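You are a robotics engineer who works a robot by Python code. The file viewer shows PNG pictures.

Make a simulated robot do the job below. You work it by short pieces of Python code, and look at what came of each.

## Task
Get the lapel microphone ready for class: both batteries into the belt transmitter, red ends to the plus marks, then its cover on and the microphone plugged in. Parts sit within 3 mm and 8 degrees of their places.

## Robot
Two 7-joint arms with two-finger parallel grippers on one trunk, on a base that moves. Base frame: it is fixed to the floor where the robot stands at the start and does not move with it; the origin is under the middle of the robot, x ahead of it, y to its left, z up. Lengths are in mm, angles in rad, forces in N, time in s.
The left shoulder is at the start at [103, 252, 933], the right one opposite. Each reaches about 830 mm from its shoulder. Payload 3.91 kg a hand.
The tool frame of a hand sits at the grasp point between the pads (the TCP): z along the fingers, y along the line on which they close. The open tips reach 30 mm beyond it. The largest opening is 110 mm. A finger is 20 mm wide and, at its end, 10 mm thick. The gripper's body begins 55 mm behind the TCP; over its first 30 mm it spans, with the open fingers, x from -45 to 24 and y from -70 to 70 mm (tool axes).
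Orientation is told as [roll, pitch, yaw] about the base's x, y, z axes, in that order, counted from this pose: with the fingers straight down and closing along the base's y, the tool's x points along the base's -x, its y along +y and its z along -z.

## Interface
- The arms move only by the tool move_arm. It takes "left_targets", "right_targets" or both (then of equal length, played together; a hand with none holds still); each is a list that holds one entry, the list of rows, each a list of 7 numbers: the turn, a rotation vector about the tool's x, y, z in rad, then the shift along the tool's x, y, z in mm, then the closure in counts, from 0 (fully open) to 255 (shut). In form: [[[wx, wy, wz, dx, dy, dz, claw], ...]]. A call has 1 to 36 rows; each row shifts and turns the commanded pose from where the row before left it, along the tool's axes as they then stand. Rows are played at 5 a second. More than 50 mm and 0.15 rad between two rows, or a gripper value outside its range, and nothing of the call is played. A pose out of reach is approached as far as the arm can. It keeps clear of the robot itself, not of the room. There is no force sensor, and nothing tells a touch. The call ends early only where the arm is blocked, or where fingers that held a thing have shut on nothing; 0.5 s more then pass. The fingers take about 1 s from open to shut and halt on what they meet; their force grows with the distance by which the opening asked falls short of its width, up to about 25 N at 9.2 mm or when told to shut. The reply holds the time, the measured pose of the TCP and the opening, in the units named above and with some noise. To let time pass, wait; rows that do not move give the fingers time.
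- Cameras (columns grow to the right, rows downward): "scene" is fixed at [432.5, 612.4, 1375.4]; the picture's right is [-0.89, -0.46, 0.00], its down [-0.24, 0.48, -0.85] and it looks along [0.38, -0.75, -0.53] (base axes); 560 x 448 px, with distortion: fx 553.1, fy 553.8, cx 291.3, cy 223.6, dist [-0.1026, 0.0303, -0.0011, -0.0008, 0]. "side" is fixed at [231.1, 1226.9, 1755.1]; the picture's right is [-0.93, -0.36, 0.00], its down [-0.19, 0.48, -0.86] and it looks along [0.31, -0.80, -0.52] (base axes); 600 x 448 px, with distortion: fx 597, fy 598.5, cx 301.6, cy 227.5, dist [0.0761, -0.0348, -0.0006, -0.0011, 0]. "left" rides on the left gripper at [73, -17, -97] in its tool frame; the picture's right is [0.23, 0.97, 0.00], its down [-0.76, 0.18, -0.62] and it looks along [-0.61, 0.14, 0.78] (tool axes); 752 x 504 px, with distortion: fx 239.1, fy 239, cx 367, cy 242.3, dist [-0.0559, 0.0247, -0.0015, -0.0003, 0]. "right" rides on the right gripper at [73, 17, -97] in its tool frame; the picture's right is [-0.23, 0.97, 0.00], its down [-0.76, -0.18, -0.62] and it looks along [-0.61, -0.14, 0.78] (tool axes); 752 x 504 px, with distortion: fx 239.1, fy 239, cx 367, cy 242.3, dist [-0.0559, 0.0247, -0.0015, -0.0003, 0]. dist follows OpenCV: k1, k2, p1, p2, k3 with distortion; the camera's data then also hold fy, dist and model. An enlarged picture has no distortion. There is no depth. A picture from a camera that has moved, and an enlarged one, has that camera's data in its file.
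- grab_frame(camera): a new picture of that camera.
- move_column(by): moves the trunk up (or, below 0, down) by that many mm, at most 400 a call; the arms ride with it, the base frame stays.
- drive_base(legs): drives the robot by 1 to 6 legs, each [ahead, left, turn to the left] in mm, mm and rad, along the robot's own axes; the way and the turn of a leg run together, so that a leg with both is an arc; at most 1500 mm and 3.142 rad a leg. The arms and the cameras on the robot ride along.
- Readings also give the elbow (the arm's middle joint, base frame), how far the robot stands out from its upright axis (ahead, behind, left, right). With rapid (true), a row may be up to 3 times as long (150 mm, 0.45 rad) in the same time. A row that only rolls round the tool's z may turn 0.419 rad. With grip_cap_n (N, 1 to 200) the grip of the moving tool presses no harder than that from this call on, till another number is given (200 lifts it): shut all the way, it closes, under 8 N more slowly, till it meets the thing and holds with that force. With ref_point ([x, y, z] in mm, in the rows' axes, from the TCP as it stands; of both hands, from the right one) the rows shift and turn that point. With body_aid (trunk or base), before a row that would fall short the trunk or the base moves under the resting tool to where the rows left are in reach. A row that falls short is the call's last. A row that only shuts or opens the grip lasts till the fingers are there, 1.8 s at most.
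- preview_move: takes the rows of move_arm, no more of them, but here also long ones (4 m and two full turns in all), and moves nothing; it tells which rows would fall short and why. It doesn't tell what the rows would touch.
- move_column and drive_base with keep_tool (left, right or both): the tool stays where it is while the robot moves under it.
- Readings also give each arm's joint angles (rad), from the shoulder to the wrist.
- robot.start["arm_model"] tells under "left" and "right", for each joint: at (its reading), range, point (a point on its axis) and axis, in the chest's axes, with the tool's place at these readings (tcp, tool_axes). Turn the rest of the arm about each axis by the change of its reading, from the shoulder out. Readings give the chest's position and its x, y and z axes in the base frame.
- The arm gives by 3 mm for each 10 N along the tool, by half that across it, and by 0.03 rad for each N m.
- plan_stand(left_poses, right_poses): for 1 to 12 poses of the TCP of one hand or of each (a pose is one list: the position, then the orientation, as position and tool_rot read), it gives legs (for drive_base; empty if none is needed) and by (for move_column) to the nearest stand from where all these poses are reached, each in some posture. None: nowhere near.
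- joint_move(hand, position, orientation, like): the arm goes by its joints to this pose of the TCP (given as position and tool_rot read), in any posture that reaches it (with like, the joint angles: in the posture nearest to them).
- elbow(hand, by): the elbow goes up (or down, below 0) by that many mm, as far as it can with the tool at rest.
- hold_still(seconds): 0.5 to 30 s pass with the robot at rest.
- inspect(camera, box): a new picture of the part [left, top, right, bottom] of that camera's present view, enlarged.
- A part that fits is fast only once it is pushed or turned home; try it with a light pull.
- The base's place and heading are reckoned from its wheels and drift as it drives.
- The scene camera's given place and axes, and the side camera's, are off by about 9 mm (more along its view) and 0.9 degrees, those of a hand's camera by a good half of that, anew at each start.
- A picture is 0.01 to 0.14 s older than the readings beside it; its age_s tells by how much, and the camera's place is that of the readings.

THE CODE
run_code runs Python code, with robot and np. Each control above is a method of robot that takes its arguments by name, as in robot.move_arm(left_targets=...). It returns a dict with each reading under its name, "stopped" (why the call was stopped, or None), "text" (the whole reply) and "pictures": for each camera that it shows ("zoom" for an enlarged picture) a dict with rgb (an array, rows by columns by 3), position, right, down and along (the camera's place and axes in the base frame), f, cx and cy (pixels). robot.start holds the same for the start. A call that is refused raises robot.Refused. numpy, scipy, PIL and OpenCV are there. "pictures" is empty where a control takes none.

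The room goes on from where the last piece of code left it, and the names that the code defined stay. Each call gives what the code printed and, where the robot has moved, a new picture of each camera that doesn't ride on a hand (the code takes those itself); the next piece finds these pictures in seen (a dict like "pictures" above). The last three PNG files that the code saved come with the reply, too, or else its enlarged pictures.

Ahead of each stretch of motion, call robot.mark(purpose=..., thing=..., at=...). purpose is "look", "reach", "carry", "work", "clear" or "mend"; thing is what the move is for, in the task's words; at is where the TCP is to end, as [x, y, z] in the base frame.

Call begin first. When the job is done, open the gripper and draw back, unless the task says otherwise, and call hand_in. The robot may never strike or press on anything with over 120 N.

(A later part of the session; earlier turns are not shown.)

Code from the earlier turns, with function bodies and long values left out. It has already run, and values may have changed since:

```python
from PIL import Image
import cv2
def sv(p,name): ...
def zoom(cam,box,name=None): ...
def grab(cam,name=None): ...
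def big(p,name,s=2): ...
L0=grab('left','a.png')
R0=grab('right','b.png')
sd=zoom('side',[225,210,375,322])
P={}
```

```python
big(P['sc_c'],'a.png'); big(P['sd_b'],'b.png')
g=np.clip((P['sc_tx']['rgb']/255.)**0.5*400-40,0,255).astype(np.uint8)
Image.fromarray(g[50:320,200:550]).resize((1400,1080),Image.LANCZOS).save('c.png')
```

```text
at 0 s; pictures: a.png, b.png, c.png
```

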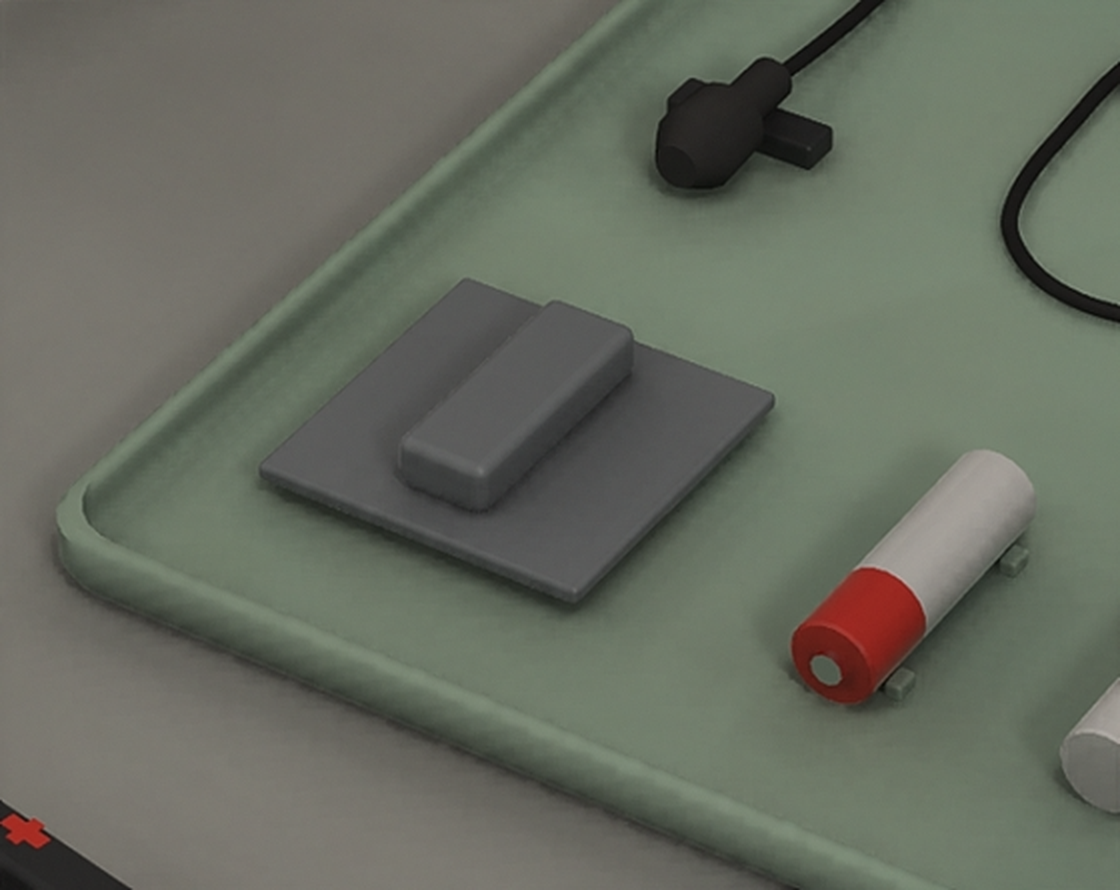

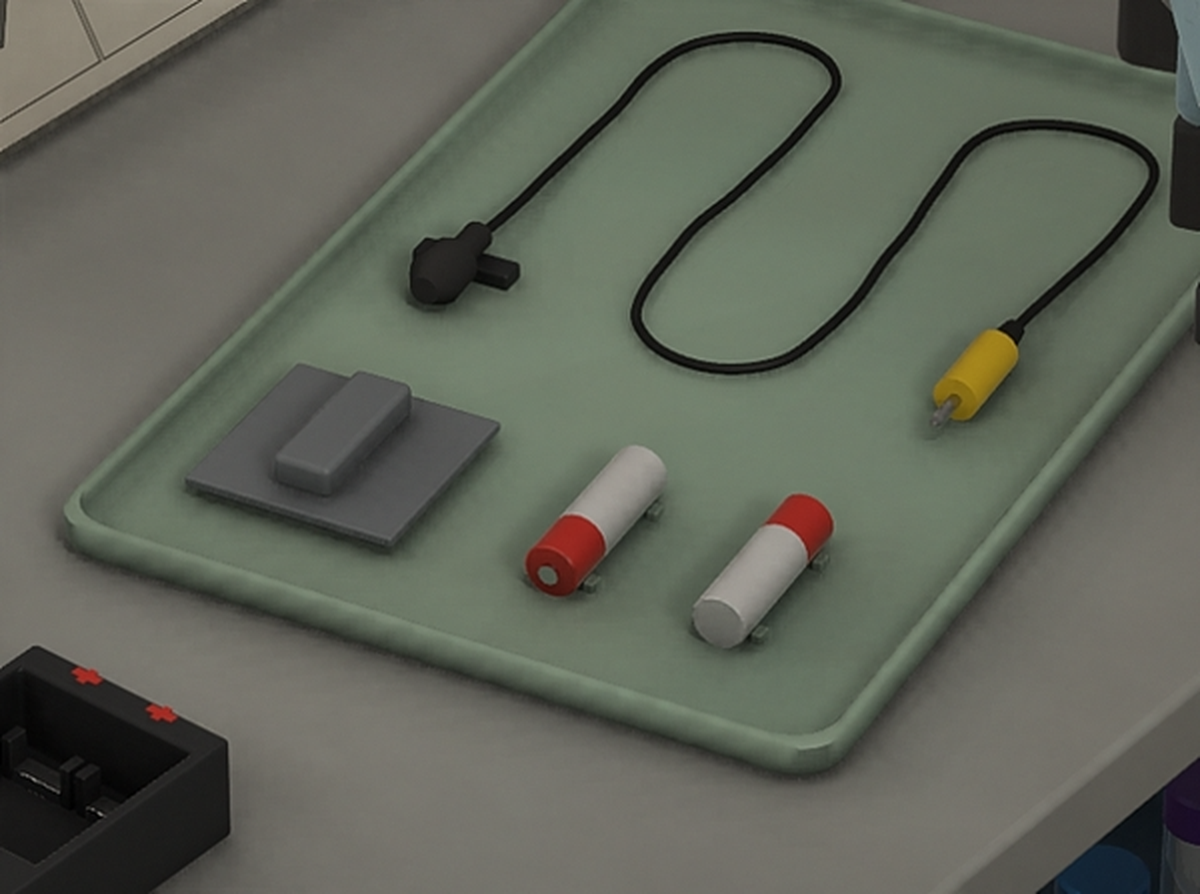

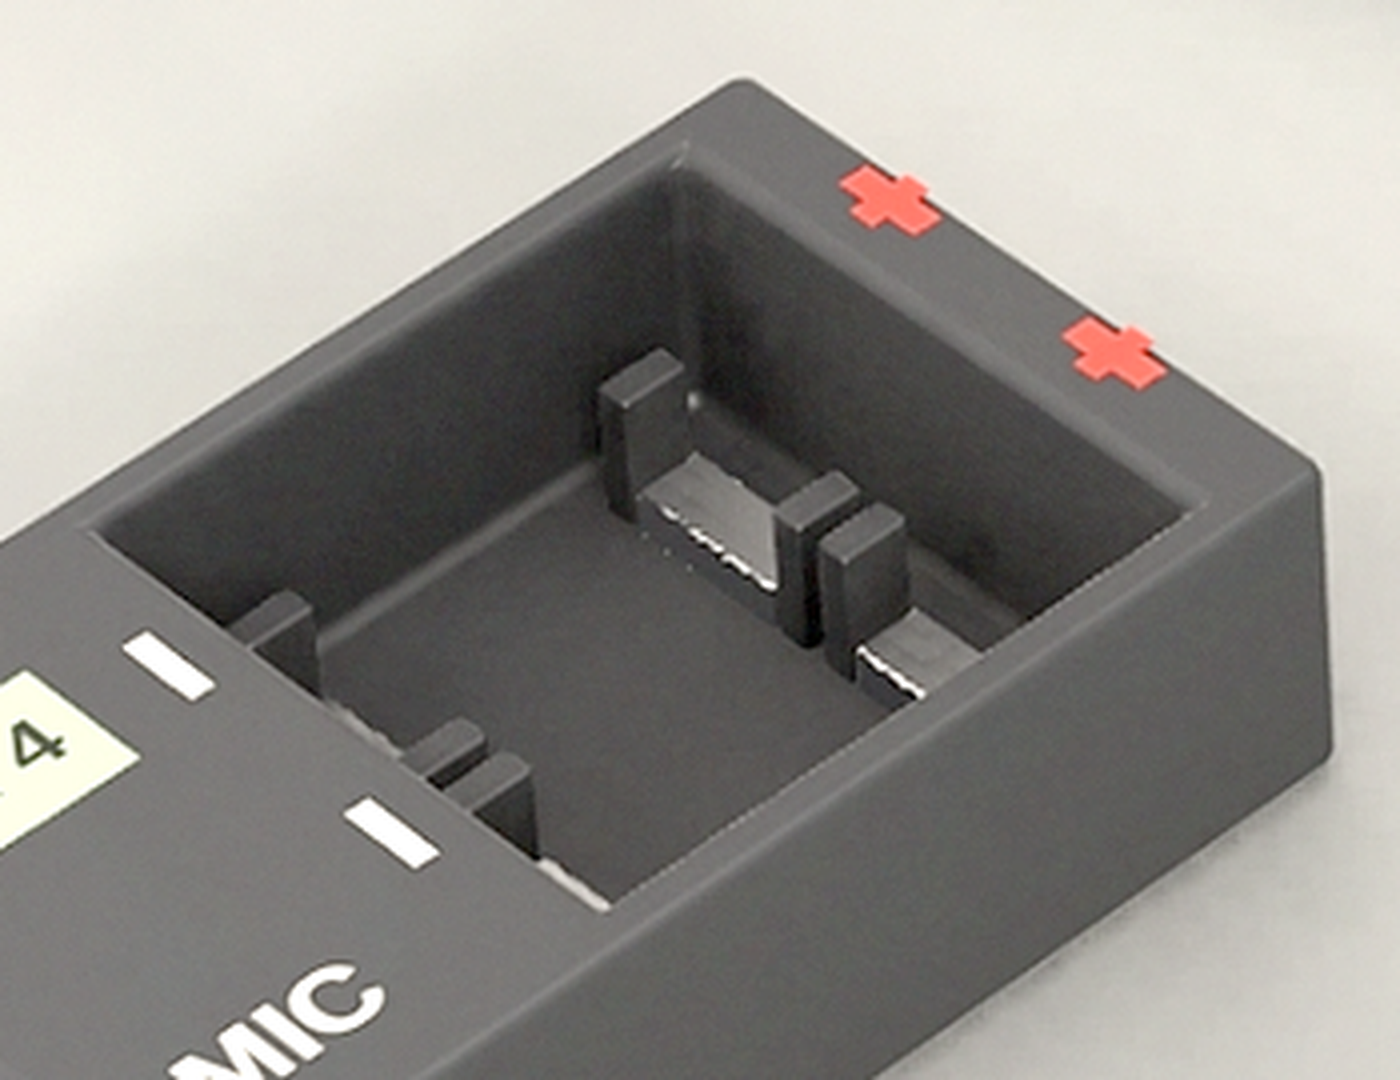

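```python
from scipy.optimize import least_squares
from scipy.spatial.transform import Rotation as Rot
np.set_printoptions(precision=2,suppress=True,linewidth=150)
CAM={'sc':'scene','sd':'side','l':'left','r':'right'}
corr={c:np.zeros(6) for c in CAM}
def camof(k): return k.split('_')[0]
def campose(k,cr=None):
    p=P[k]; c=(corr if cr is None else cr)[camof(k)]
    R=np.array([p['right'],p['down'],p['along']]).T
    u,s,vt=np.linalg.svd(R); R=u@vt
    return p['position']+R@c[3:], R@Rot.from_rotvec(c[:3]).as_matrix()
def proj(k,X,cr=None,s=2):
    t,R=campose(k,cr); p=P[k]; x=(np.asarray(X,float)-t)@R
    a=x[...,0]/x[...,2]; b=x[...,1]/x[...,2]
    if 'dist' in p:
        k1,k2,p1,p2,k3=p['dist']; r2=a*a+b*b; q=1+k1*r2+k2*r2*r2
        a,b=a*q+2*p1*a*b+p2*(r2+2*a*a), b*q+p1*(r2+2*b*b)+2*p2*a*b
    return np.stack([(p['f']*a+p['cx']+OFF)*s,(p.get('fy',p['f'])*b+p['cy']+OFF)*s],-1)
OFF=0.0
def ray(k,uv,s=2):
    t,R=campose(k); p=P[k]
    u,v=np.array(uv,float)/s-OFF
    if 'dist' in p:
        K=np.array([[p['f'],0,p['cx']],[0,p['fy'],p['cy']],[0,0,1.]])
        a,b=cv2.undistortPoints(np.array([[[u,v]]]),K,np.array(p['dist']))[0,0]
    else: a,b=(u-p['cx'])/p['f'],(v-p['cy'])/p['f']
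    d=R@np.array([a,b,1]); return t,d/np.linalg.norm(d)
def onz(k,uv,z,s=2):
    t,d=ray(k,uv,s); return t+d*(z-t[2])/d[2]
def tri(obs):
    A=np.zeros((3,3));b=np.zeros(3)
    for k,uv in obs:
        t,d=ray(k,uv); M=np.eye(3)-np.outer(d,d); A+=M;b+=M@t
    return np.linalg.solve(A,b)
O={
'sc_tx':dict(pF=(844,200),pN=(957,276),mF=(485,433),mN=(596,516),jack=(598,735),A=(1060,333),B=(503,713),C=(216,491),D=(771,137),A0=(1066,481),B0=(515,863),C0=(236,640),d1=(295,511),d2=(414,435),d3=(470,478),d4=(352,556)),
'sd_tx':dict(pF=(743,259),pN=(817,297),mF=(551,392),mN=(627,432),jack=(640,552),A=(885,324),B=(592,533),C=(397,432),D=(693,228),A0=(887,417),B0=(596,630),C0=(405,527),d1=(448,438),d2=(511,396),d3=(548,416),d4=(486,459)),
'l_tx':dict(pN=(484,478),pF=(453,557),mN=(833,608),jack=(972,526),A=(499,405),B=(1026,604),A0=(550,310),B0=(1058,513),D=(419,608)),
'sc_b':dict(nub=(196,571),k1=(649,561),k2=(539,688),k3=(384,458),k4=(269,582),tip=(848,335)),
'r_b':dict(k1=(872,411),k2=(1077,395),k3=(855,592),k4=(1049,577),tip=(522,447),nub=(1107,626)),
'l_b':dict(k1=(985,551),tip=(530,432)),
'sd_b':dict(nub=(547,575),k1=(821,560),k2=(759,632),k3=(655,509),k4=(591,582),tip=(936,425),c1=(185,479),c2=(298,363),c3=(501,423),c4=(389,542)),
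'sc_c':dict(c1=(258,467),c2=(466,277),c3=(776,395),c4=(575,594)),
}
def bundle(O,extra=None,sig=1.5,verbose=True):
    names=sorted({n for k in O for n in O[k] if sum(n in O[kk] for kk in O)>1})
    X0=np.array([tri([(k,O[k][n]) for k in O if n in O[k]]) for n in names])
    cs=list(CAM)
    def un(x): return {c:x[6*i:6*i+6] for i,c in enumerate(cs)}, dict(zip(names,x[24:].reshape(-1,3)))
    def f(x):
        cr,X=un(x); r=[]
        for k in O:
            ns=[n for n in O[k] if n in X]
            if ns: r+=list(((proj(k,[X[n] for n in ns],cr)-np.array([O[k][n] for n in ns]))/sig).ravel())
        for c in cs:
            m=1 if c in('sc','sd') else .55
            r+=list(cr[c][:3]/(m*0.009))+list(cr[c][3:]/(m*np.array([5,5,8])))
        if extra: r+=list(extra(X,cr))
        return np.array(r)
    s=least_squares(f,np.r_[np.concatenate([corr[c] for c in cs]),X0.ravel()],x_scale='jac')
    cr,X=un(s.x); corr.update(cr)
    if verbose:
        cov=np.linalg.inv(s.jac.T@s.jac); sd=np.sqrt(np.diag(cov))[24:].reshape(-1,3)
        print('cost',s.cost,len(s.fun))
        for c in cs: print(c,np.degrees(cr[c][:3]),cr[c][3:])
        for n,e in zip(names,sd): print(n,X[n],e)
    return X
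def ex(X,cr):
    r=[]
    for g,s in ((['pF','pN','mF','mN','d1','d2','d3','d4'],.2),(['A','B','C','D'],.5),(['A0','B0','C0'],.5),(['k1','k2','k3','k4'],.3),(['c1','c2','c3','c4'],.3)):
        z=np.array([X[n][2] for n in g]); r+=list((z-z.mean())/s)
    return r
X=bundle(O,ex)
```

```text
cost 14.438410254889144 185
sc [-0.1   0.07  0.64] [ 7.14 -1.14  6.13]
sd [ 0.13 -0.35 -0.2 ] [-2.57  2.52 -8.88]
l [ 0.04 -0.24  0.13] [-2.09  1.19  1.06]
r [ 0.07  0.19 -0.22] [ 1.85 -0.73 -0.81]
A [758.14  27.26 777.8 ] [3.57 2.48 3.67]
A0 [758.12  26.95 750.67] [3.61 2.52 3.77]
B [787.82 121.32 777.78] [3.62 2.47 3.65]
B0 [787.98 121.83 751.37] [3.67 2.5  3.76]
C [844.1  103.58 777.53] [3.93 2.58 3.7 ]
C0 [843.64 103.91 750.96] [3.96 2.62 3.79]
D [814.42   9.05 777.63] [3.83 2.6  3.72]
c1 [820.47 -92.05 758.25] [4.32 4.17 4.58]
c2 [ 814.11 -150.15  758.23] [4.34 4.49 4.59]
c3 [ 756.77 -143.48  758.24] [4.02 4.37 4.59]
c4 [763.46 -85.56 758.23] [4.   4.05 4.58]
d1 [832.01 102.69 778.32] [3.86 2.51 3.68]
d2 [825.79  83.56 778.33] [3.84 2.52 3.68]
d3 [814.66  87.22 778.32] [3.78 2.5  3.68]
d4 [820.64 106.42 778.31] [3.8  2.49 3.68]
jack [782.93 108.04 764.15] [3.63 2.49 3.7 ]
k1 [ 664.27 -119.76  756.1 ] [3.48 2.83 3.95]
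k2 [668.42 -86.01 756.02] [3.45 2.78 3.91]
k3 [ 709.   -125.13  756.13] [3.68 2.93 3.98]
k4 [713.11 -91.11 755.82] [3.64 2.86 3.95]
mF [817.63  79.   778.31] [3.8  2.51 3.68]
mN [795.85  86.   778.34] [3.69 2.47 3.67]
nub [721.39 -82.65 761.32] [3.65 2.85 3.92]
pF [798.11  16.78 778.31] [3.74 2.56 3.68]
pN [776.25  23.77 778.31] [3.64 2.51 3.68]
tip [ 654.23 -178.17  761.48] [3.57 3.02 4.06]
at 0 s; pictures: none, as the robot has not moved
```

```python
P['sc_f']=zoom('scene',[400,280,512,370]); big(P['sc_f'],'a.png')
P['l_f1']=zoom('left',[130,140,320,267]); big(P['l_f1'],'b.png')
P['l_f2']=zoom('left',[410,190,600,317]); big(P['l_f2'],'c.png')
ctr=np.mean([X[n] for n in 'ABCD'],0); ctr[2]=778
eu=(X['pF']+X['pN']-X['mF']-X['mN']); eu[2]=0; eu/=np.linalg.norm(eu); ev=np.cross([0,0,1],eu)
print(ctr,eu,ev,np.degrees(np.arctan2(ev[1],ev[0])))
def loc(p): return np.array([(p-ctr)@eu,(p-ctr)@ev,p[2]-ctr[2]])
for n in ['A','B','C','D','A0','pF','pN','mF','mN','jack']: print(n,loc(X[n]))
def c2(u,v): return (u/2+400,v/2+100)
for n,uv in dict(inFm=(90,530),inFp=(685,158),inNp=(1198,508),inNm=(610,910)).items(): print(n,loc(onz('sc_tx',c2(*uv),778)))
for n,a,b,c in [('clipF+',(642,378),(550,575),(670,318)),('clipM1',(817,498),(567,535),(728,347)),('clipM2',(861,531),(573,521),(743,354))]:
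    print(n,loc(tri([('sc_tx',c2(*a)),('l_tx',b),('sd_tx',c)])))
print(loc(tri([('sc_tx',c2(270,620)),('l_tx',(724,638))])))
P['sc_0']=robot.start['pictures']['scene'];P['sd_0']=robot.start['pictures']['side'];P['l_0']=L0;P['r_0']=R0
for k,uv in [('sd_0',(232,391)),('sd_0',(79,291)),('l_0',(423,255)),('r_0',(704,241)),('r_0',(152,202)),('sc_0',(220,247)),('sc_0',(355,176))]: print(k,onz(k,uv,751,1))
print(tri([('sc_0',(2*157,2*101)),('sd_0',(2*201,2*158))]),tri([('sc_0',(2*312,2*56)),('sd_0',(2*293,2*121))]))
```

```text
[801.12  65.3  778.  ] [-0.3  -0.95  0.  ] [ 0.95 -0.3   0.  ] -17.4526002123991
A [ 49.18 -29.59  -0.2 ]
B [-49.45 -29.49  -0.22]
C [-49.4   29.52  -0.47]
D [49.67 29.56 -0.37]
A0 [ 49.48 -29.52 -27.33]
pF [47.19 11.68  0.31]
pN [ 47.08 -11.27   0.31]
mF [-18.02  11.65   0.31]
mN [-18.16 -11.24   0.34]
jack [-35.32 -30.17 -13.85]
inFm [-12.96  26.07   0.  ]
inFp [40.49 25.47  0.  ]
inNp [ 40.33 -26.76   0.  ]
inNm [-12.88 -26.83   0.  ]
clipF+ [ 31.06  20.34 -11.17]
clipM1 [30.33  2.13 -9.04]
clipM2 [30.23 -2.49 -8.85]
[ -3.    20.26 -11.08]
sd_0 [729.86 392.65 751.  ]
sd_0 [1292.23  214.7   751.  ]
l_0 [716.61 391.53 751.  ]
r_0 [723.49 382.74 751.  ]
r_0 [ 418.16 -570.86  751.  ]
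sc_0 [ 962.14 -131.54  751.  ]
sc_0 [ 831.61 -530.42  751.  ]
[1108.   -175.46 1016.64] [ 966.02 -560.22 1018.57]
at 0 s; pictures: a.png, b.png, c.png
```

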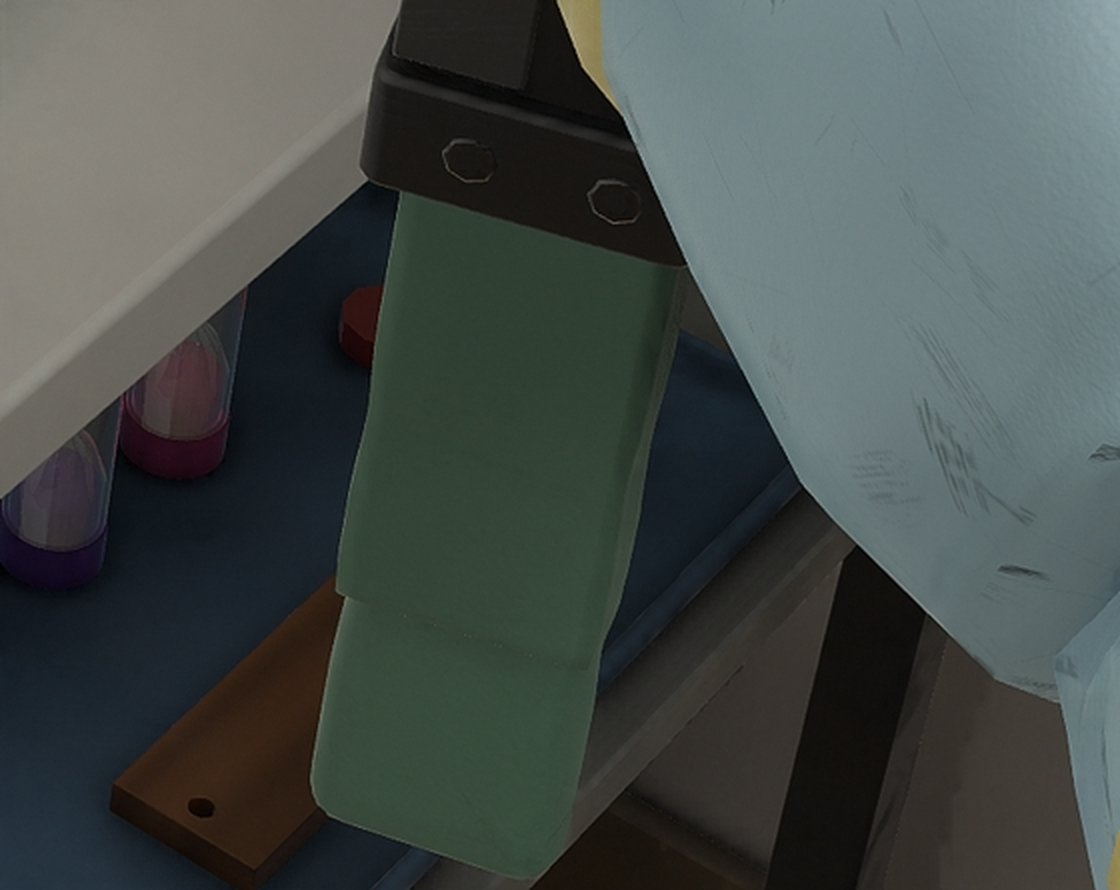

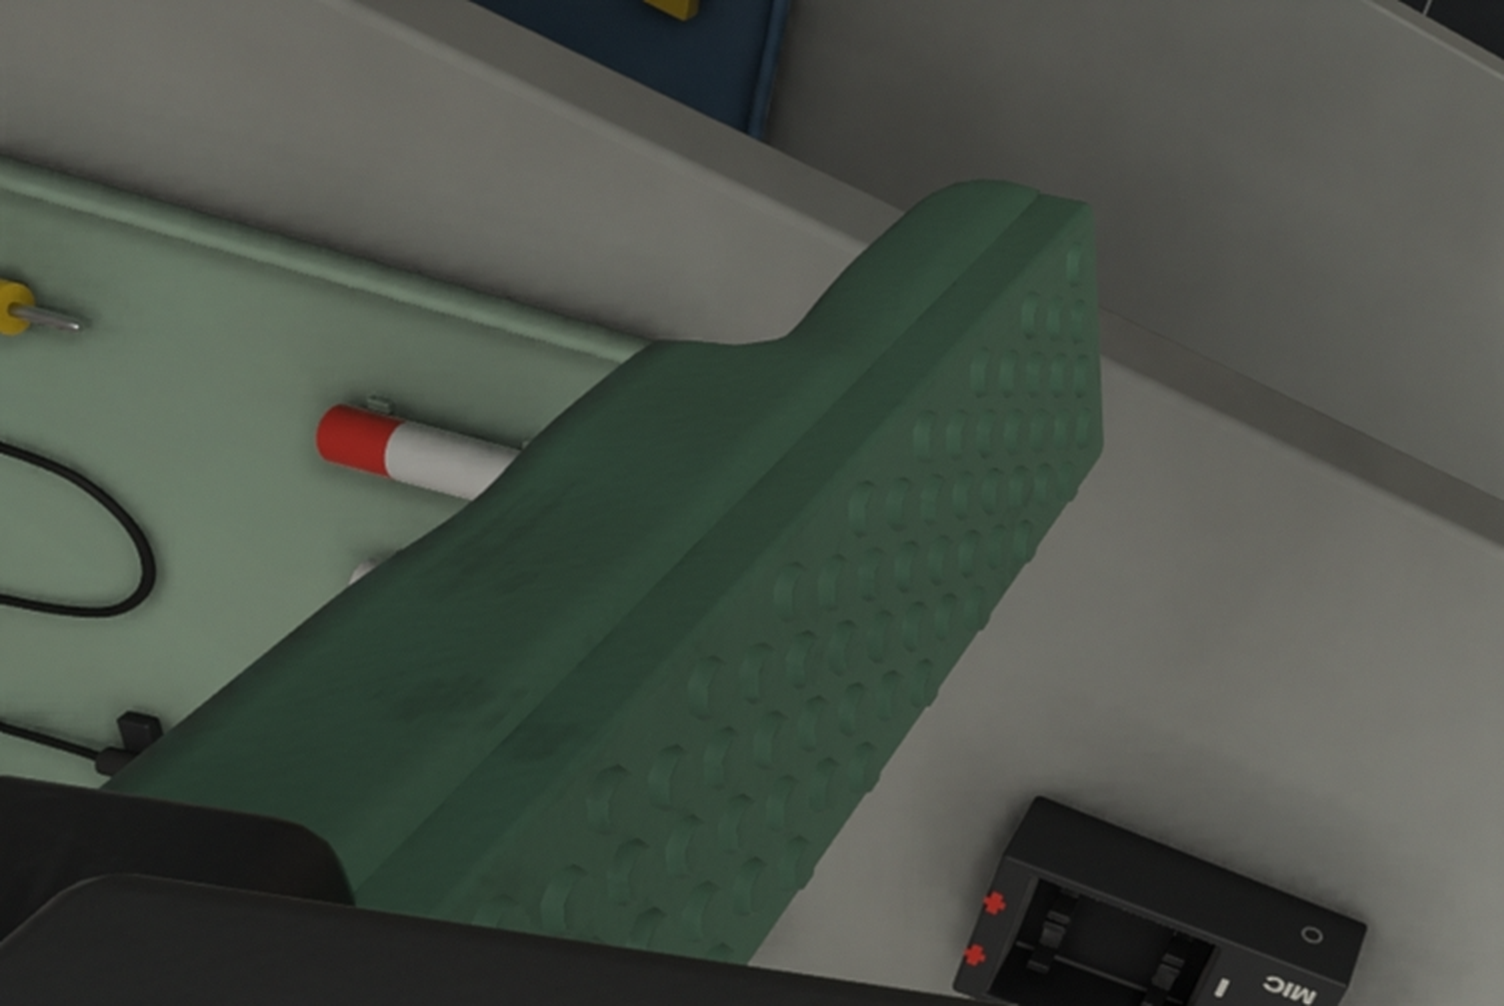

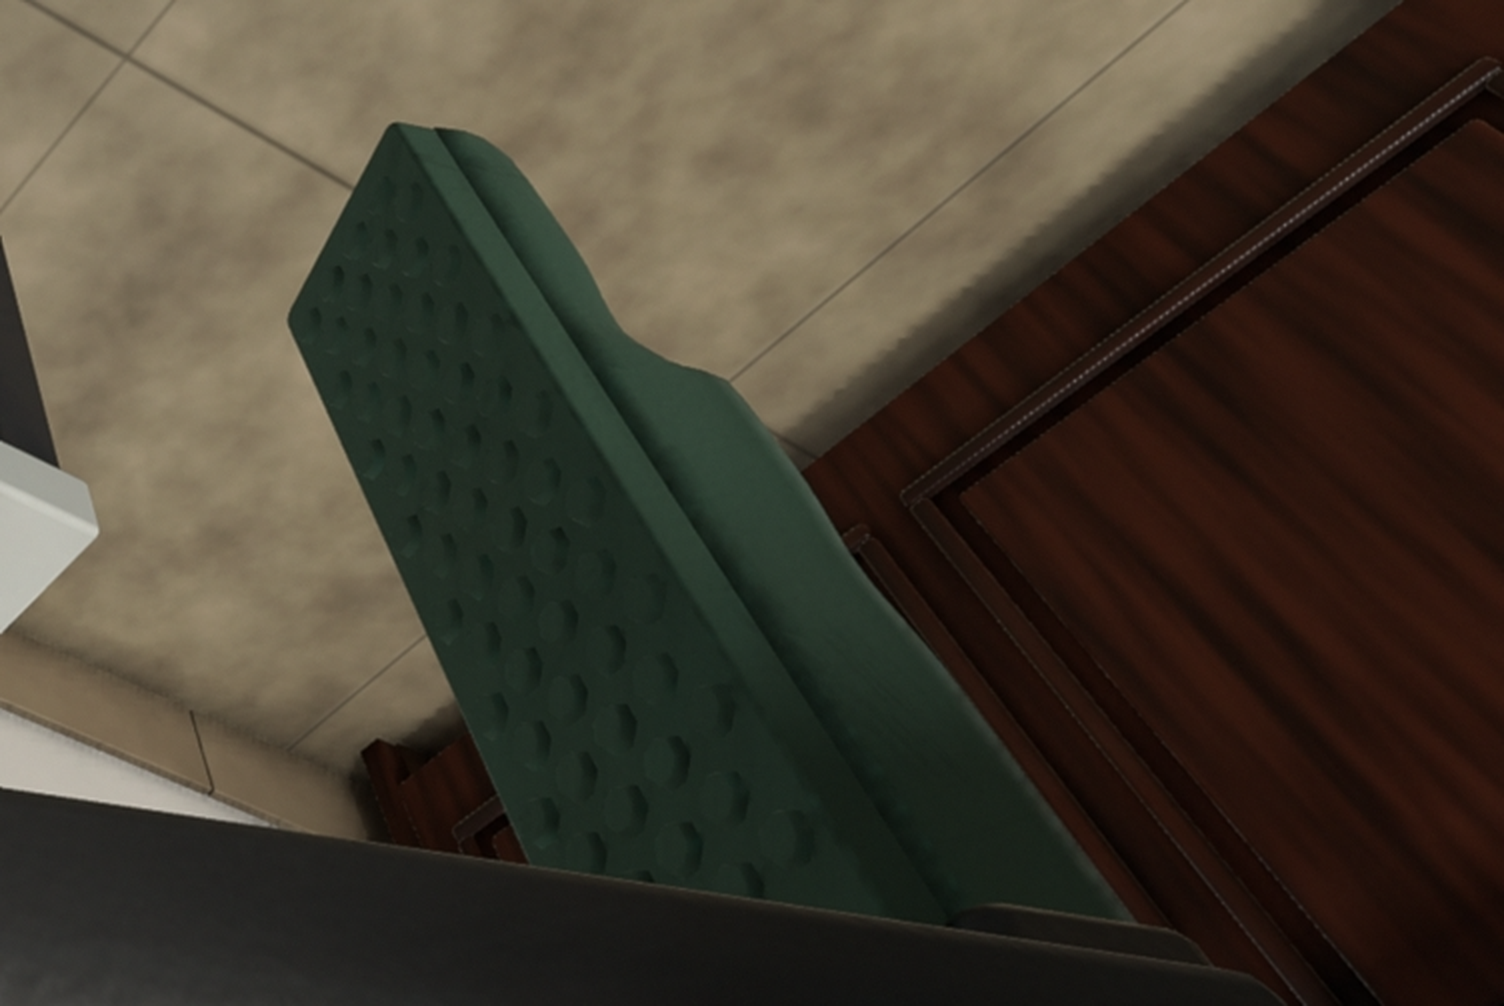

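```python
for k in('l_0','r_0'):
    for z in (0,300): print(k,z,[tuple(onz(k,(u,1),z,1)[:2].round()) for u in (100,250,376,500,650,750)])
R00=np.diag([-1.,1,-1])
def Rof(rpy): return Rot.from_euler('xyz',rpy).as_matrix()@R00
def rpyof(R): return Rot.from_matrix(R@R00.T).as_euler('xyz')
def Ryaw(d): return Rof([0,0,np.radians(d)])
def rv(ax,d): return Rot.from_rotvec(np.asarray(ax,float)*np.radians(d)).as_matrix()
# parts
for n,a,b in [('B1 minus end',(471,673),(1130,445)),('B2 plus end',(201,565),(1097,627)),('plug front',(879,293),(440,453))]:
    print(n,tri([('sc_b',a),('r_b',b)]))
for n,uv in dict(B1p=(833,466),B1m=(1130,445),B2m=(818,644),B2p=(1097,627),plr=(287,464),plf=(440,453),tip=(523,447),boot=(226,467)).items(): print(n,onz('r_b',uv,761))
def diam(k,a,b,Xp):
    t,d1=ray(k,a);_,d2=ray(k,b); return np.linalg.norm(Xp-t)*np.linalg.norm(d1-d2)
print(diam('r_b',(980,413),(985,499),onz('r_b',(982,456),761)),diam('r_b',(360,421),(364,495),onz('r_b',(362,458),761)))
RL=rv(ev,-55)@Ryaw(72.5); print(RL, rpyof(RL))
lp=ctr-37*eu+[0,0,8]-30*RL[:,2]
rp=[[676,-104,790,0,0,np.radians(-97)],[720,-108,790,0,0,np.radians(83)],[808,49,860,0,0,np.radians(-107.5)],[808,49,800,0,0,np.radians(-107.5)],[789,-118,790,0,0,np.radians(-97)],[651,-205,785,0,0,np.radians(-97)],[770,112,790,0,0,np.radians(162.5)]]
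print(robot.plan_stand(left_poses=[list(lp)+list(rpyof(RL))],right_poses=rp)['text'])
big(zoom('side',[340,100,600,448]),'a.png')
P['sd_h']=zoom('side',[330,140,470,300]);big(P['sd_h'],'b.png')
```

```text
l_0 0 [(np.float64(464.0), np.float64(-740.0)), (np.float64(333.0), np.float64(-247.0)), (np.float64(235.0), np.float64(182.0)), (np.float64(140.0), np.float64(605.0)), (np.float64(50.0), np.float64(1102.0)), (np.float64(21.0), np.float64(1400.0))]
l_0 300 [(np.float64(445.0), np.float64(-500.0)), (np.float64(348.0), np.float64(-135.0)), (np.float64(275.0), np.float64(183.0)), (np.float64(205.0), np.float64(497.0)), (np.float64(138.0), np.float64(865.0)), (np.float64(117.0), np.float64(1086.0))]
r_0 0 [(np.float64(-4.0), np.float64(-993.0)), (np.float64(86.0), np.float64(-520.0)), (np.float64(178.0), np.float64(-113.0)), (np.float64(270.0), np.float64(287.0)), (np.float64(397.0), np.float64(750.0)), (np.float64(495.0), np.float64(1018.0))]
r_0 300 [(np.float64(82.0), np.float64(-770.0)), (np.float64(148.0), np.float64(-426.0)), (np.float64(214.0), np.float64(-130.0)), (np.float64(282.0), np.float64(161.0)), (np.float64(374.0), np.float64(498.0)), (np.float64(445.0), np.float64(692.0))]
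B1 minus end [676.4  -78.85 761.44]
B2 plus end [721.36 -84.38 761.28]
plug front [ 653.72 -191.88  760.42]
B1p [ 670.87 -127.61  761.  ]
B1m [676.99 -78.74 761.  ]
B2m [ 715.49 -132.97  761.  ]
B2p [722.03 -84.34 761.  ]
plr [ 649.81 -217.35  761.  ]
plf [ 653.   -191.82  761.  ]
tip [ 654.71 -178.04  761.  ]
boot [ 648.21 -227.51  761.  ]
14.38475219150995 12.390281496347
[[-0.17 -0.95 -0.25]
 [-0.55  0.3  -0.78]
 [ 0.82 -0.   -0.57]] [-0.    0.96  1.26]
legs: [[300.0, 0.0, 0.0]]
by: 0.0
at 0 s; pictures: scene, side, a.png, b.png
```

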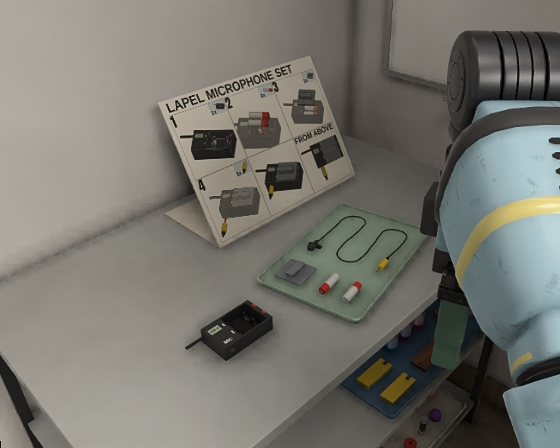

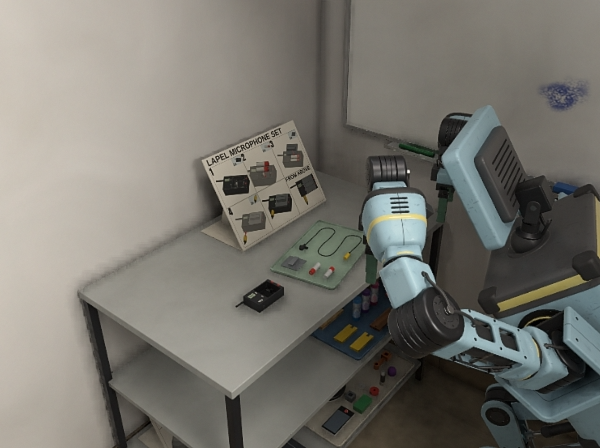

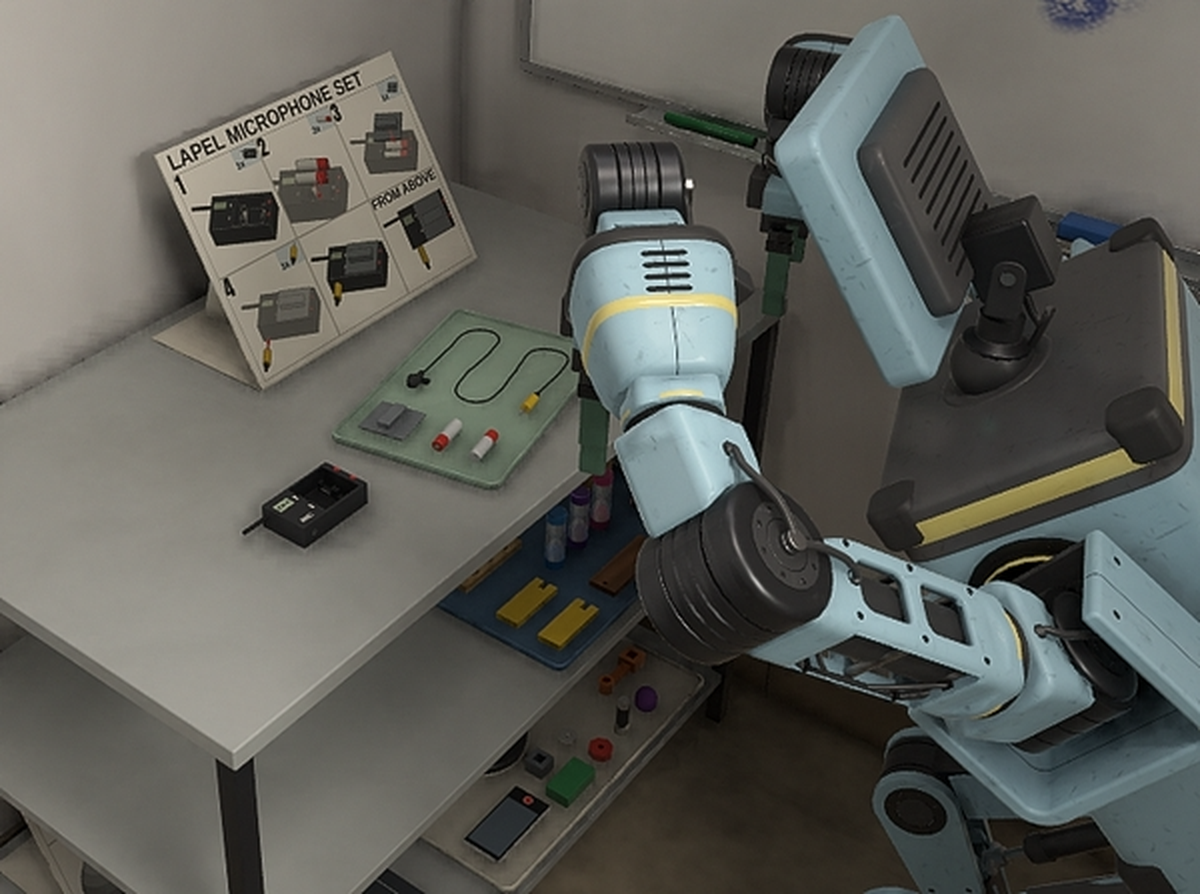

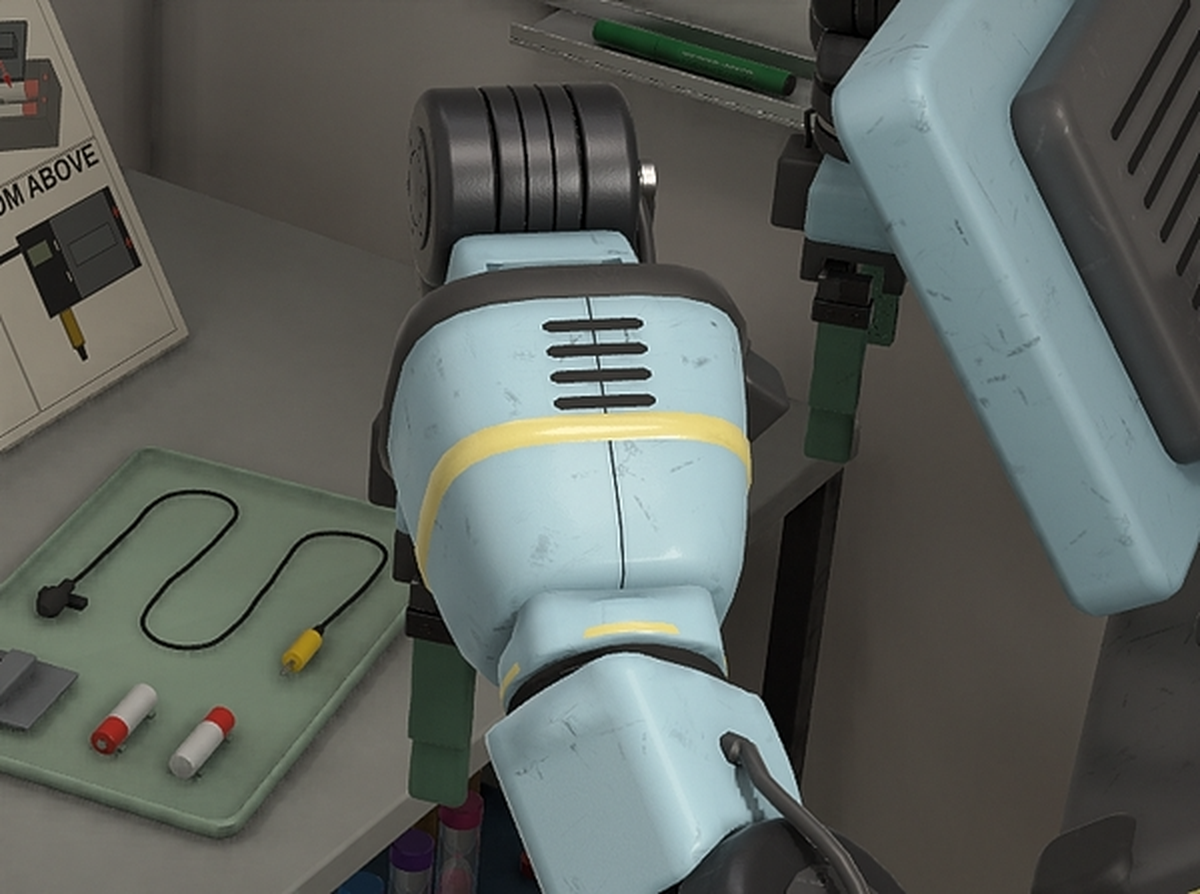

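```python
AM=robot.start['arm_model']
def fk(h,q,chest):
    m=AM[h]; R=np.eye(3); t=np.zeros(3); pts=[]
    for i in range(7):
        a=np.array(m['axis'][i]); a=a/np.linalg.norm(a); p=np.array(m['point'][i])
        pts.append(R@p+t)
        Ri=Rot.from_rotvec(a*(q[i]-m['at'][i])).as_matrix()
        t=t+R@(p-Ri@p); R=R@Ri
    cp,cR=chest
    return cR@(R@np.array(m['tcp'])+t)+cp, cR@R@np.array(m['tool_axes']).T, np.array(pts)@cR.T+cp
def chest_of(r): return np.array(r['chest position']),np.array(r['chest axes']).T
ch0=chest_of(robot.start)
for h in('left','right'): print(fk(h,robot.start[h+'_joint angles'],ch0))
def ik(h,p,R,q0,chest,w=0.5):
    lo,hi=np.array(AM[h]['range']).T
    q0=np.clip(q0,lo+1e-3,hi-1e-3)
    def f(q):
        a,b,_=fk(h,q,chest); return np.r_[a-p,300*Rot.from_matrix(b@R.T).as_rotvec(),w*(q-q0),0.3*w*((q-(lo+hi)/2)/(hi-lo)*2)**3]
    s=least_squares(f,q0,bounds=(lo,hi)); return s.x,np.linalg.norm(s.fun[:6])
print([onz('r_0',uv,0,1) for uv in [(240,5),(262,110)]])
P['r_f1']=zoom('right',[150,200,340,327]); big(P['r_f1'],'a.png')
P['r_f2']=zoom('right',[400,155,590,282]); big(P['r_f2'],'b.png')
```

```text
(array([ 461.81,  203.07, 1060.13]), array([[-1., -0., -0.],
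       [-0.,  1.,  0.],
       [ 0.,  0., -1.]]), array([[ 103.86,  181.4 ,  931.21],
       [ 103.86,  251.4 ,  931.21],
       [ 165.36,  313.75,  979.08],
       [ 321.88,  436.03, 1104.51],
       [ 379.73,  373.1 , 1161.5 ],
       [ 461.82,  202.65, 1250.18],
       [ 461.86,  202.77, 1195.13]]))
(array([ 385.91, -196.55, 1000.54]), array([[-1.,  0., -0.],
       [ 0.,  1., -0.],
       [ 0., -0., -1.]]), array([[ 103.86, -182.6 ,  931.21],
       [ 103.86, -252.6 ,  931.21],
       [ 169.99, -321.84,  959.52],
       [ 337.1 , -463.53, 1044.17],
       [ 368.79, -384.6 , 1101.85],
       [ 386.17, -196.25, 1190.54],
       [ 386.08, -196.33, 1135.54]]))
[array([  86.89, -557.17,    0.  ]), array([ 387.45, -637.19,    0.  ])]
at 0 s; pictures: a.png, b.png
```

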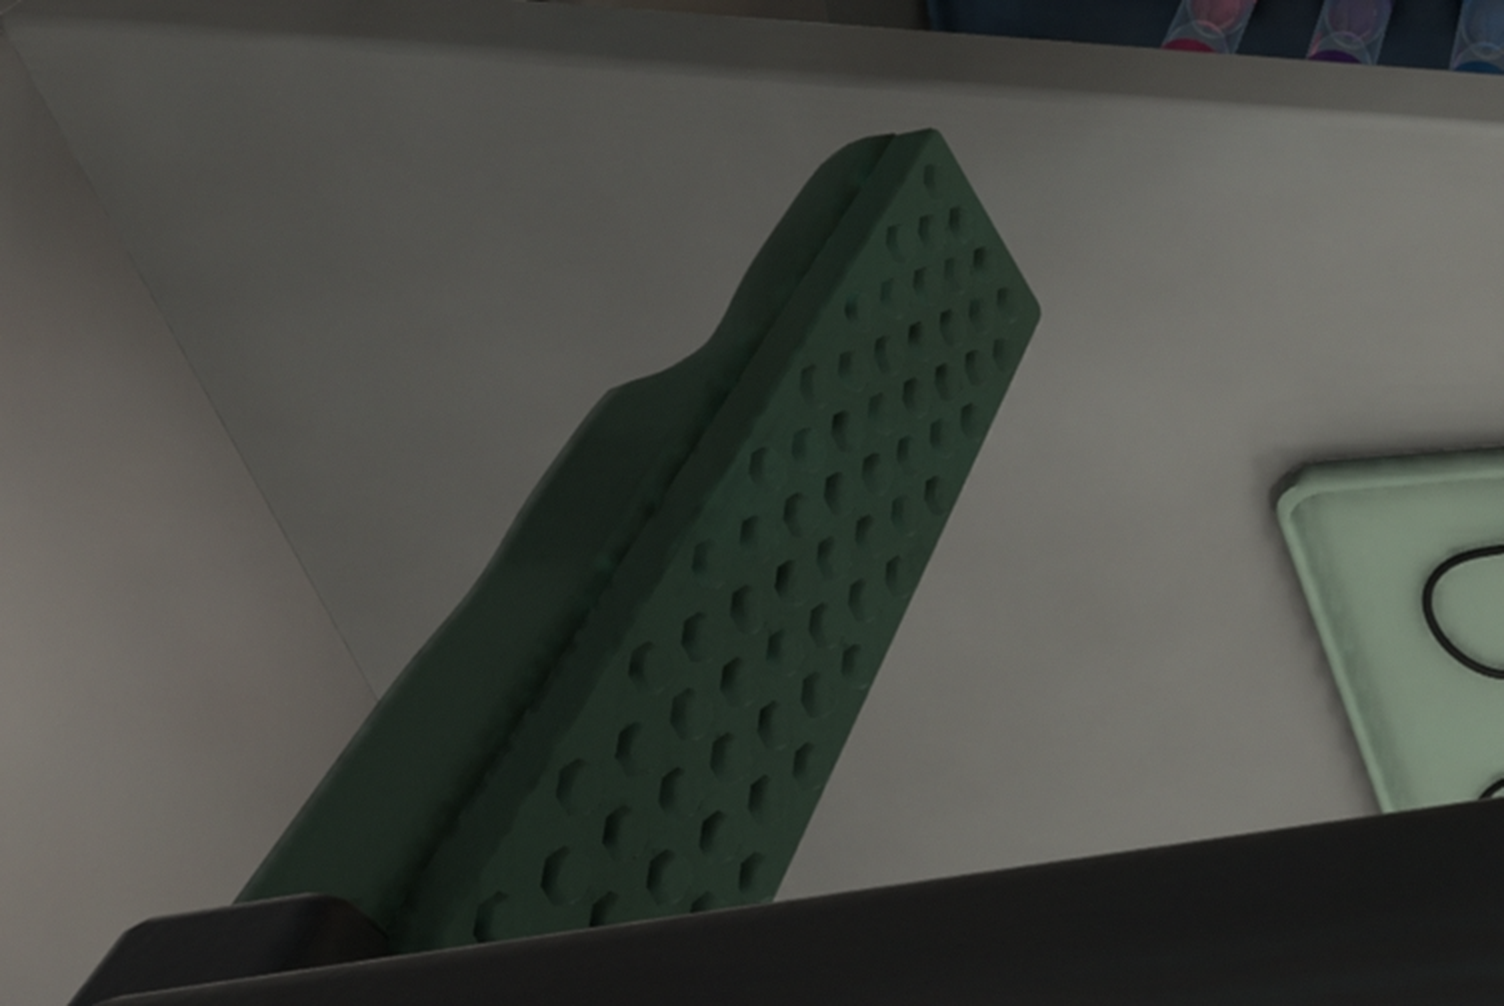

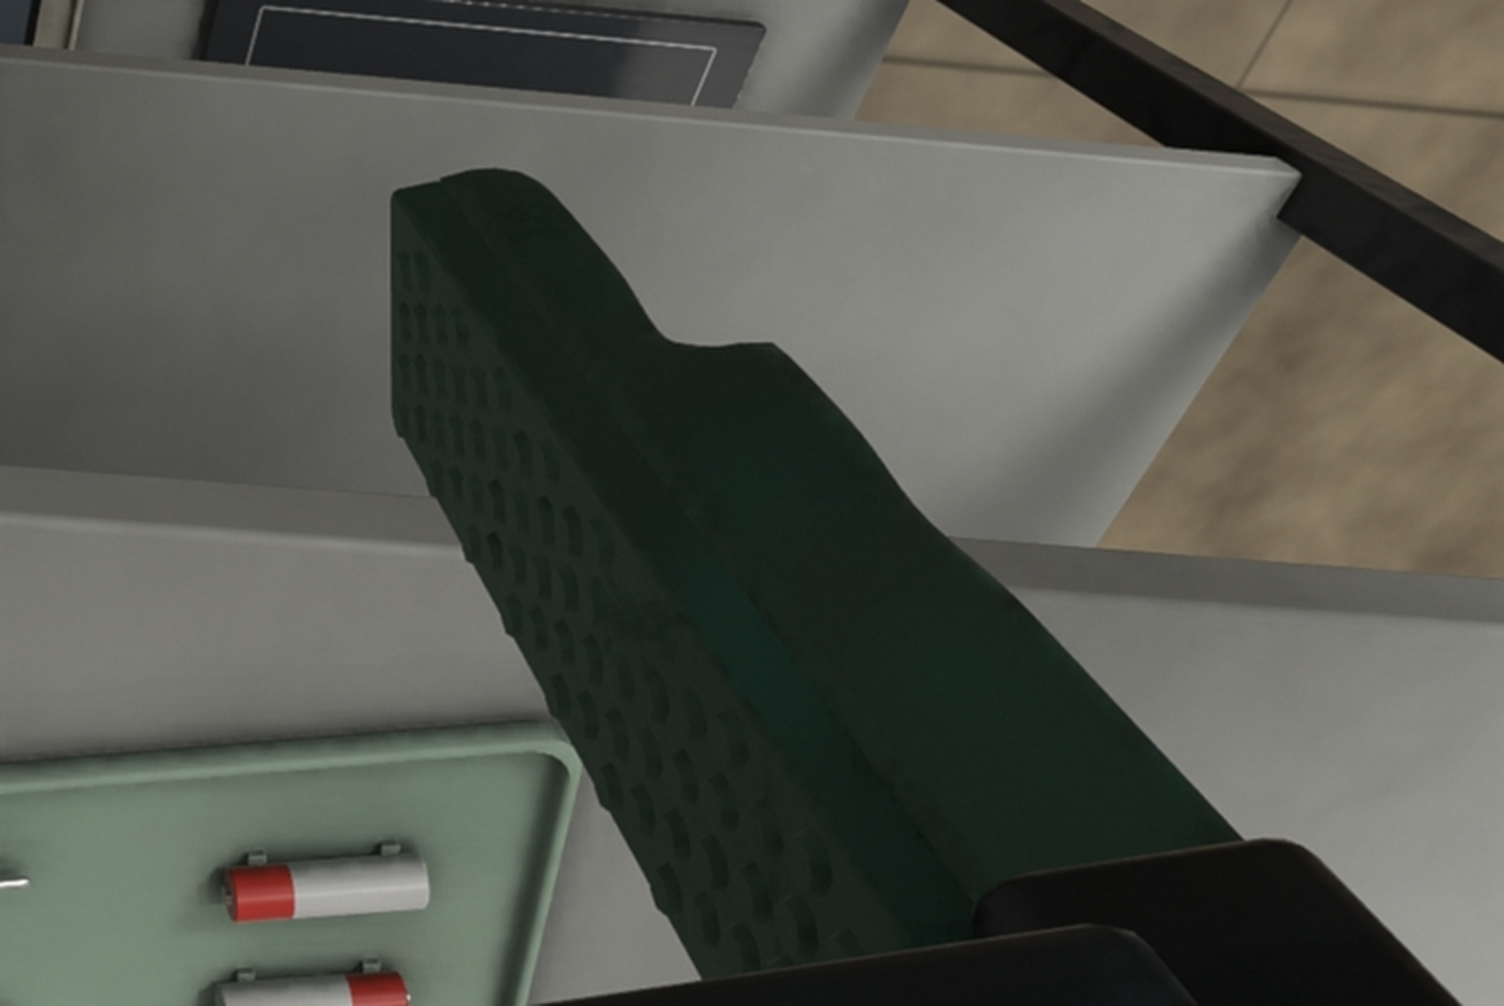

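```python
def pose_of(r,h): return np.array(r[h+'_position']),Rof(r[h+'_tool_rot'])
FT={'l_f1':[((10,-55.1,30),(1089,201)),((-10,-55.1,30),(1104,454))],'l_f2':[((10,55.1,30),(391,120)),((-10,55.1,30),(286,321))],
'r_f1':[((10,-55.05,30),(937,126)),((-10,-55.05,30),(1043,314))],'r_f2':[((10,55.05,30),(391,190)),((-10,55.05,30),(391,418))]}
for k in FT:
    p,R=pose_of(robot.start,CAM[camof(k)])
    for x,uv in FT[k]:
        t,d=ray(k,uv); tt=R.T@(t-p); dd=R.T@d
        print(k,x,proj(k,p+R@np.array(x))-uv, tt+dd*(30-tt[2])/dd[2])
from scipy.spatial.transform import Slerp
def simpath(h,q,chest,wps):
    p0,R0_,_=fk(h,q,chest)
    for name,p1,R1 in wps:
        sl=Slerp([0,1],Rot.from_matrix([R0_,R1])); em=0
        for s in np.linspace(0,1,9)[1:]:
            q,e=ik(h,p0+(np.array(p1)-p0)*s,sl(s).as_matrix(),q,chest); em=max(em,e)
        print(name,q,round(em,2),'elbow',fk(h,q,chest)[2][3].round())
        p0,R0_=np.array(p1,float),R1
for dx in (200,240):
    ch=(ch0[0]+[dx,0,0],ch0[1]); print(dx)
    simpath('right',np.array(robot.start['right_joint angles']),ch,[('B1up',[674,-103,860],Ryaw(-97)),('B1',[674,-103,789],Ryaw(-97)),('Tup',[786,56,840],Ryaw(-107.5)),('T',[786,56,800],Ryaw(-107.5)),('B2up',[719,-108,850],Ryaw(-277)),('B2',[719,-108,789],Ryaw(-277)),('Tup',[808,49,840],Ryaw(-107.5)),('cov',[789,-118,790],Ryaw(-97)),('plug',[651,-205,786],Ryaw(-97)),('ins',[765,102,790],rv(ev,20)@Ryaw(162.5))])
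    simpath('left',np.array(robot.start['left_joint angles']),ch,[('standby',lp-100*eu+[0,0,20],RL),('hold',lp,RL)])
```

```text
l_f1 (10, -55.1, 30) [68.2  29.06] [ 11.1  -59.79  30.  ]
l_f1 (-10, -55.1, 30) [57.05 19.71] [ -9.22 -59.4   30.  ]
l_f2 (10, 55.1, 30) [-8.74 15.83] [11.48 55.12 30.  ]
l_f2 (-10, 55.1, 30) [-9.25 11.66] [-8.66 55.35 30.  ]
r_f1 (10, -55.05, 30) [ 23.43 -14.27] [  9.18 -57.55  30.  ]
r_f1 (-10, -55.05, 30) [ 25.36 -11.74] [-10.71 -57.8   30.  ]
r_f2 (10, 55.05, 30) [ -3.77 -13.03] [ 8.92 55.31 30.  ]
r_f2 (-10, 55.05, 30) [-1.23 -6.24] [-10.6   55.14  30.  ]
200
B1up [ 2.58  0.54 -1.58  1.92 -1.26  1.62 -0.06] 0.0 elbow [ 589. -399. 1026.]
B1 [ 2.44  0.55 -1.64  1.98 -1.41  1.54 -0.03] 0.0 elbow [ 598. -402.  984.]
Tup [ 2.48 -0.05 -1.6   1.07 -1.36  1.64 -0.14] 0.0 elbow [ 627. -207. 1003.]
T [ 2.42 -0.04 -1.64  1.11 -1.39  1.58 -0.12] 0.0 elbow [ 631. -211.  982.]
B2up [ 2.69  0.5  -1.79  1.77 -1.2   1.5   2.91] 0.0 elbow [ 585. -386. 1053.]
B2 [ 2.55  0.51 -1.79  1.81 -1.34  1.44  2.95] 0.0 elbow [ 597. -390. 1013.]
Tup [ 2.45 -0.07 -1.57  0.96 -1.4   1.67 -0.23] 0.0 elbow [ 627. -199.  995.]
cov [ 2.39  0.45 -1.62  1.52 -1.45  1.59 -0.39] 0.0 elbow [ 613. -372.  972.]
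plug [ 2.41  0.88 -1.6   2.17 -1.44  1.59 -0.17] 0.0 elbow [ 535. -491.  966.]
ins [ 2.35  0.08 -1.58  1.39 -1.5   1.24  1.61] 0.0 elbow [ 637. -249.  961.]
standby [ 2.25  0.62 -1.56  0.89 -0.62  1.6  -1.59] 0.0 elbow [592. 420. 930.]
hold [ 2.2   0.61 -1.53  1.19 -0.67  1.34 -1.42] 0.0 elbow [594. 417. 917.]
240
B1up [ 2.6   0.57 -1.57  2.06 -1.23  1.6   0.05] 0.0 elbow [ 623. -407. 1032.]
B1 [ 2.45  0.58 -1.63  2.12 -1.4   1.53  0.09] 0.0 elbow [ 634. -409.  987.]
Tup [ 2.49  0.02 -1.59  1.29 -1.34  1.62  0.01] 0.0 elbow [ 668. -228. 1007.]
T [ 2.43  0.03 -1.63  1.32 -1.39  1.56  0.02] 0.0 elbow [ 673. -231.  987.]
B2up [ 2.75  0.53 -1.82  1.92 -1.17  1.45  3.  ] 0.0 elbow [ 613. -397. 1067.]
B2 [ 2.78  0.48 -2.04  1.97 -1.2   1.22  3.  ] 0.0 elbow [ 616. -383. 1074.]
Tup [ 2.5   0.01 -1.62  1.2  -1.33  1.61 -0.07] 0.0 elbow [ 667. -225. 1010.]
cov [ 2.43  0.51 -1.66  1.7  -1.42  1.55 -0.27] 0.0 elbow [ 644. -390.  981.]
plug [ 2.44  0.93 -1.61  2.31 -1.42  1.57 -0.07] 0.0 elbow [ 564. -501.  971.]
ins [ 2.36  0.11 -1.59  1.56 -1.53  1.23  1.76] 0.0 elbow [ 676. -261.  966.]
standby [ 2.26  0.78 -1.57  1.19 -0.61  1.49 -1.51] 0.0 elbow [603. 463. 932.]
hold [ 2.2   0.72 -1.54  1.43 -0.68  1.24 -1.34] 0.0 elbow [613. 449. 918.]
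at 0 s; pictures: none, as the robot has not moved
```

```python
robot.mark(purpose='reach',thing='first battery',at=[585,-197,1002])
r=robot.drive_base(legs=[[200,0,0]]); print(r['text']); last=r
```

```text
time_s: 1.9
left_position: [663.6, 204.2, 1062.1]
left_tool_rot: [0.0, 0.0, 0.001]
left_opening: 110.2
left_joint angles: [2.92, 0.675, -1.477, 1.635, -0.976, 2.011, -2.019]
left_elbow: [522.8, 435.4, 1104.2]
right_position: [588.2, -194.9, 1003.3]
right_tool_rot: [0.002, 0.001, -0.001]
right_opening: 110.1
right_joint angles: [2.663, 0.766, -1.159, 2.037, -0.942, 2.011, -1.662]
right_elbow: [537.0, -459.5, 1045.3]
trunk travel left (down, up): [-193.0, 321.0]
robot x, y, heading: [200.0, 5.1, -0.002]
stands out: [510.0, 324.0, 507.0, 536.0]
chest position: [289.1, 0.9, 946.4]
chest axes: [[0.7727, -0.0007, -0.6348], [0.0009, 1.0, 0.0], [0.6348, -0.0006, 0.7727]]
at 2 s; pictures: scene, side
```

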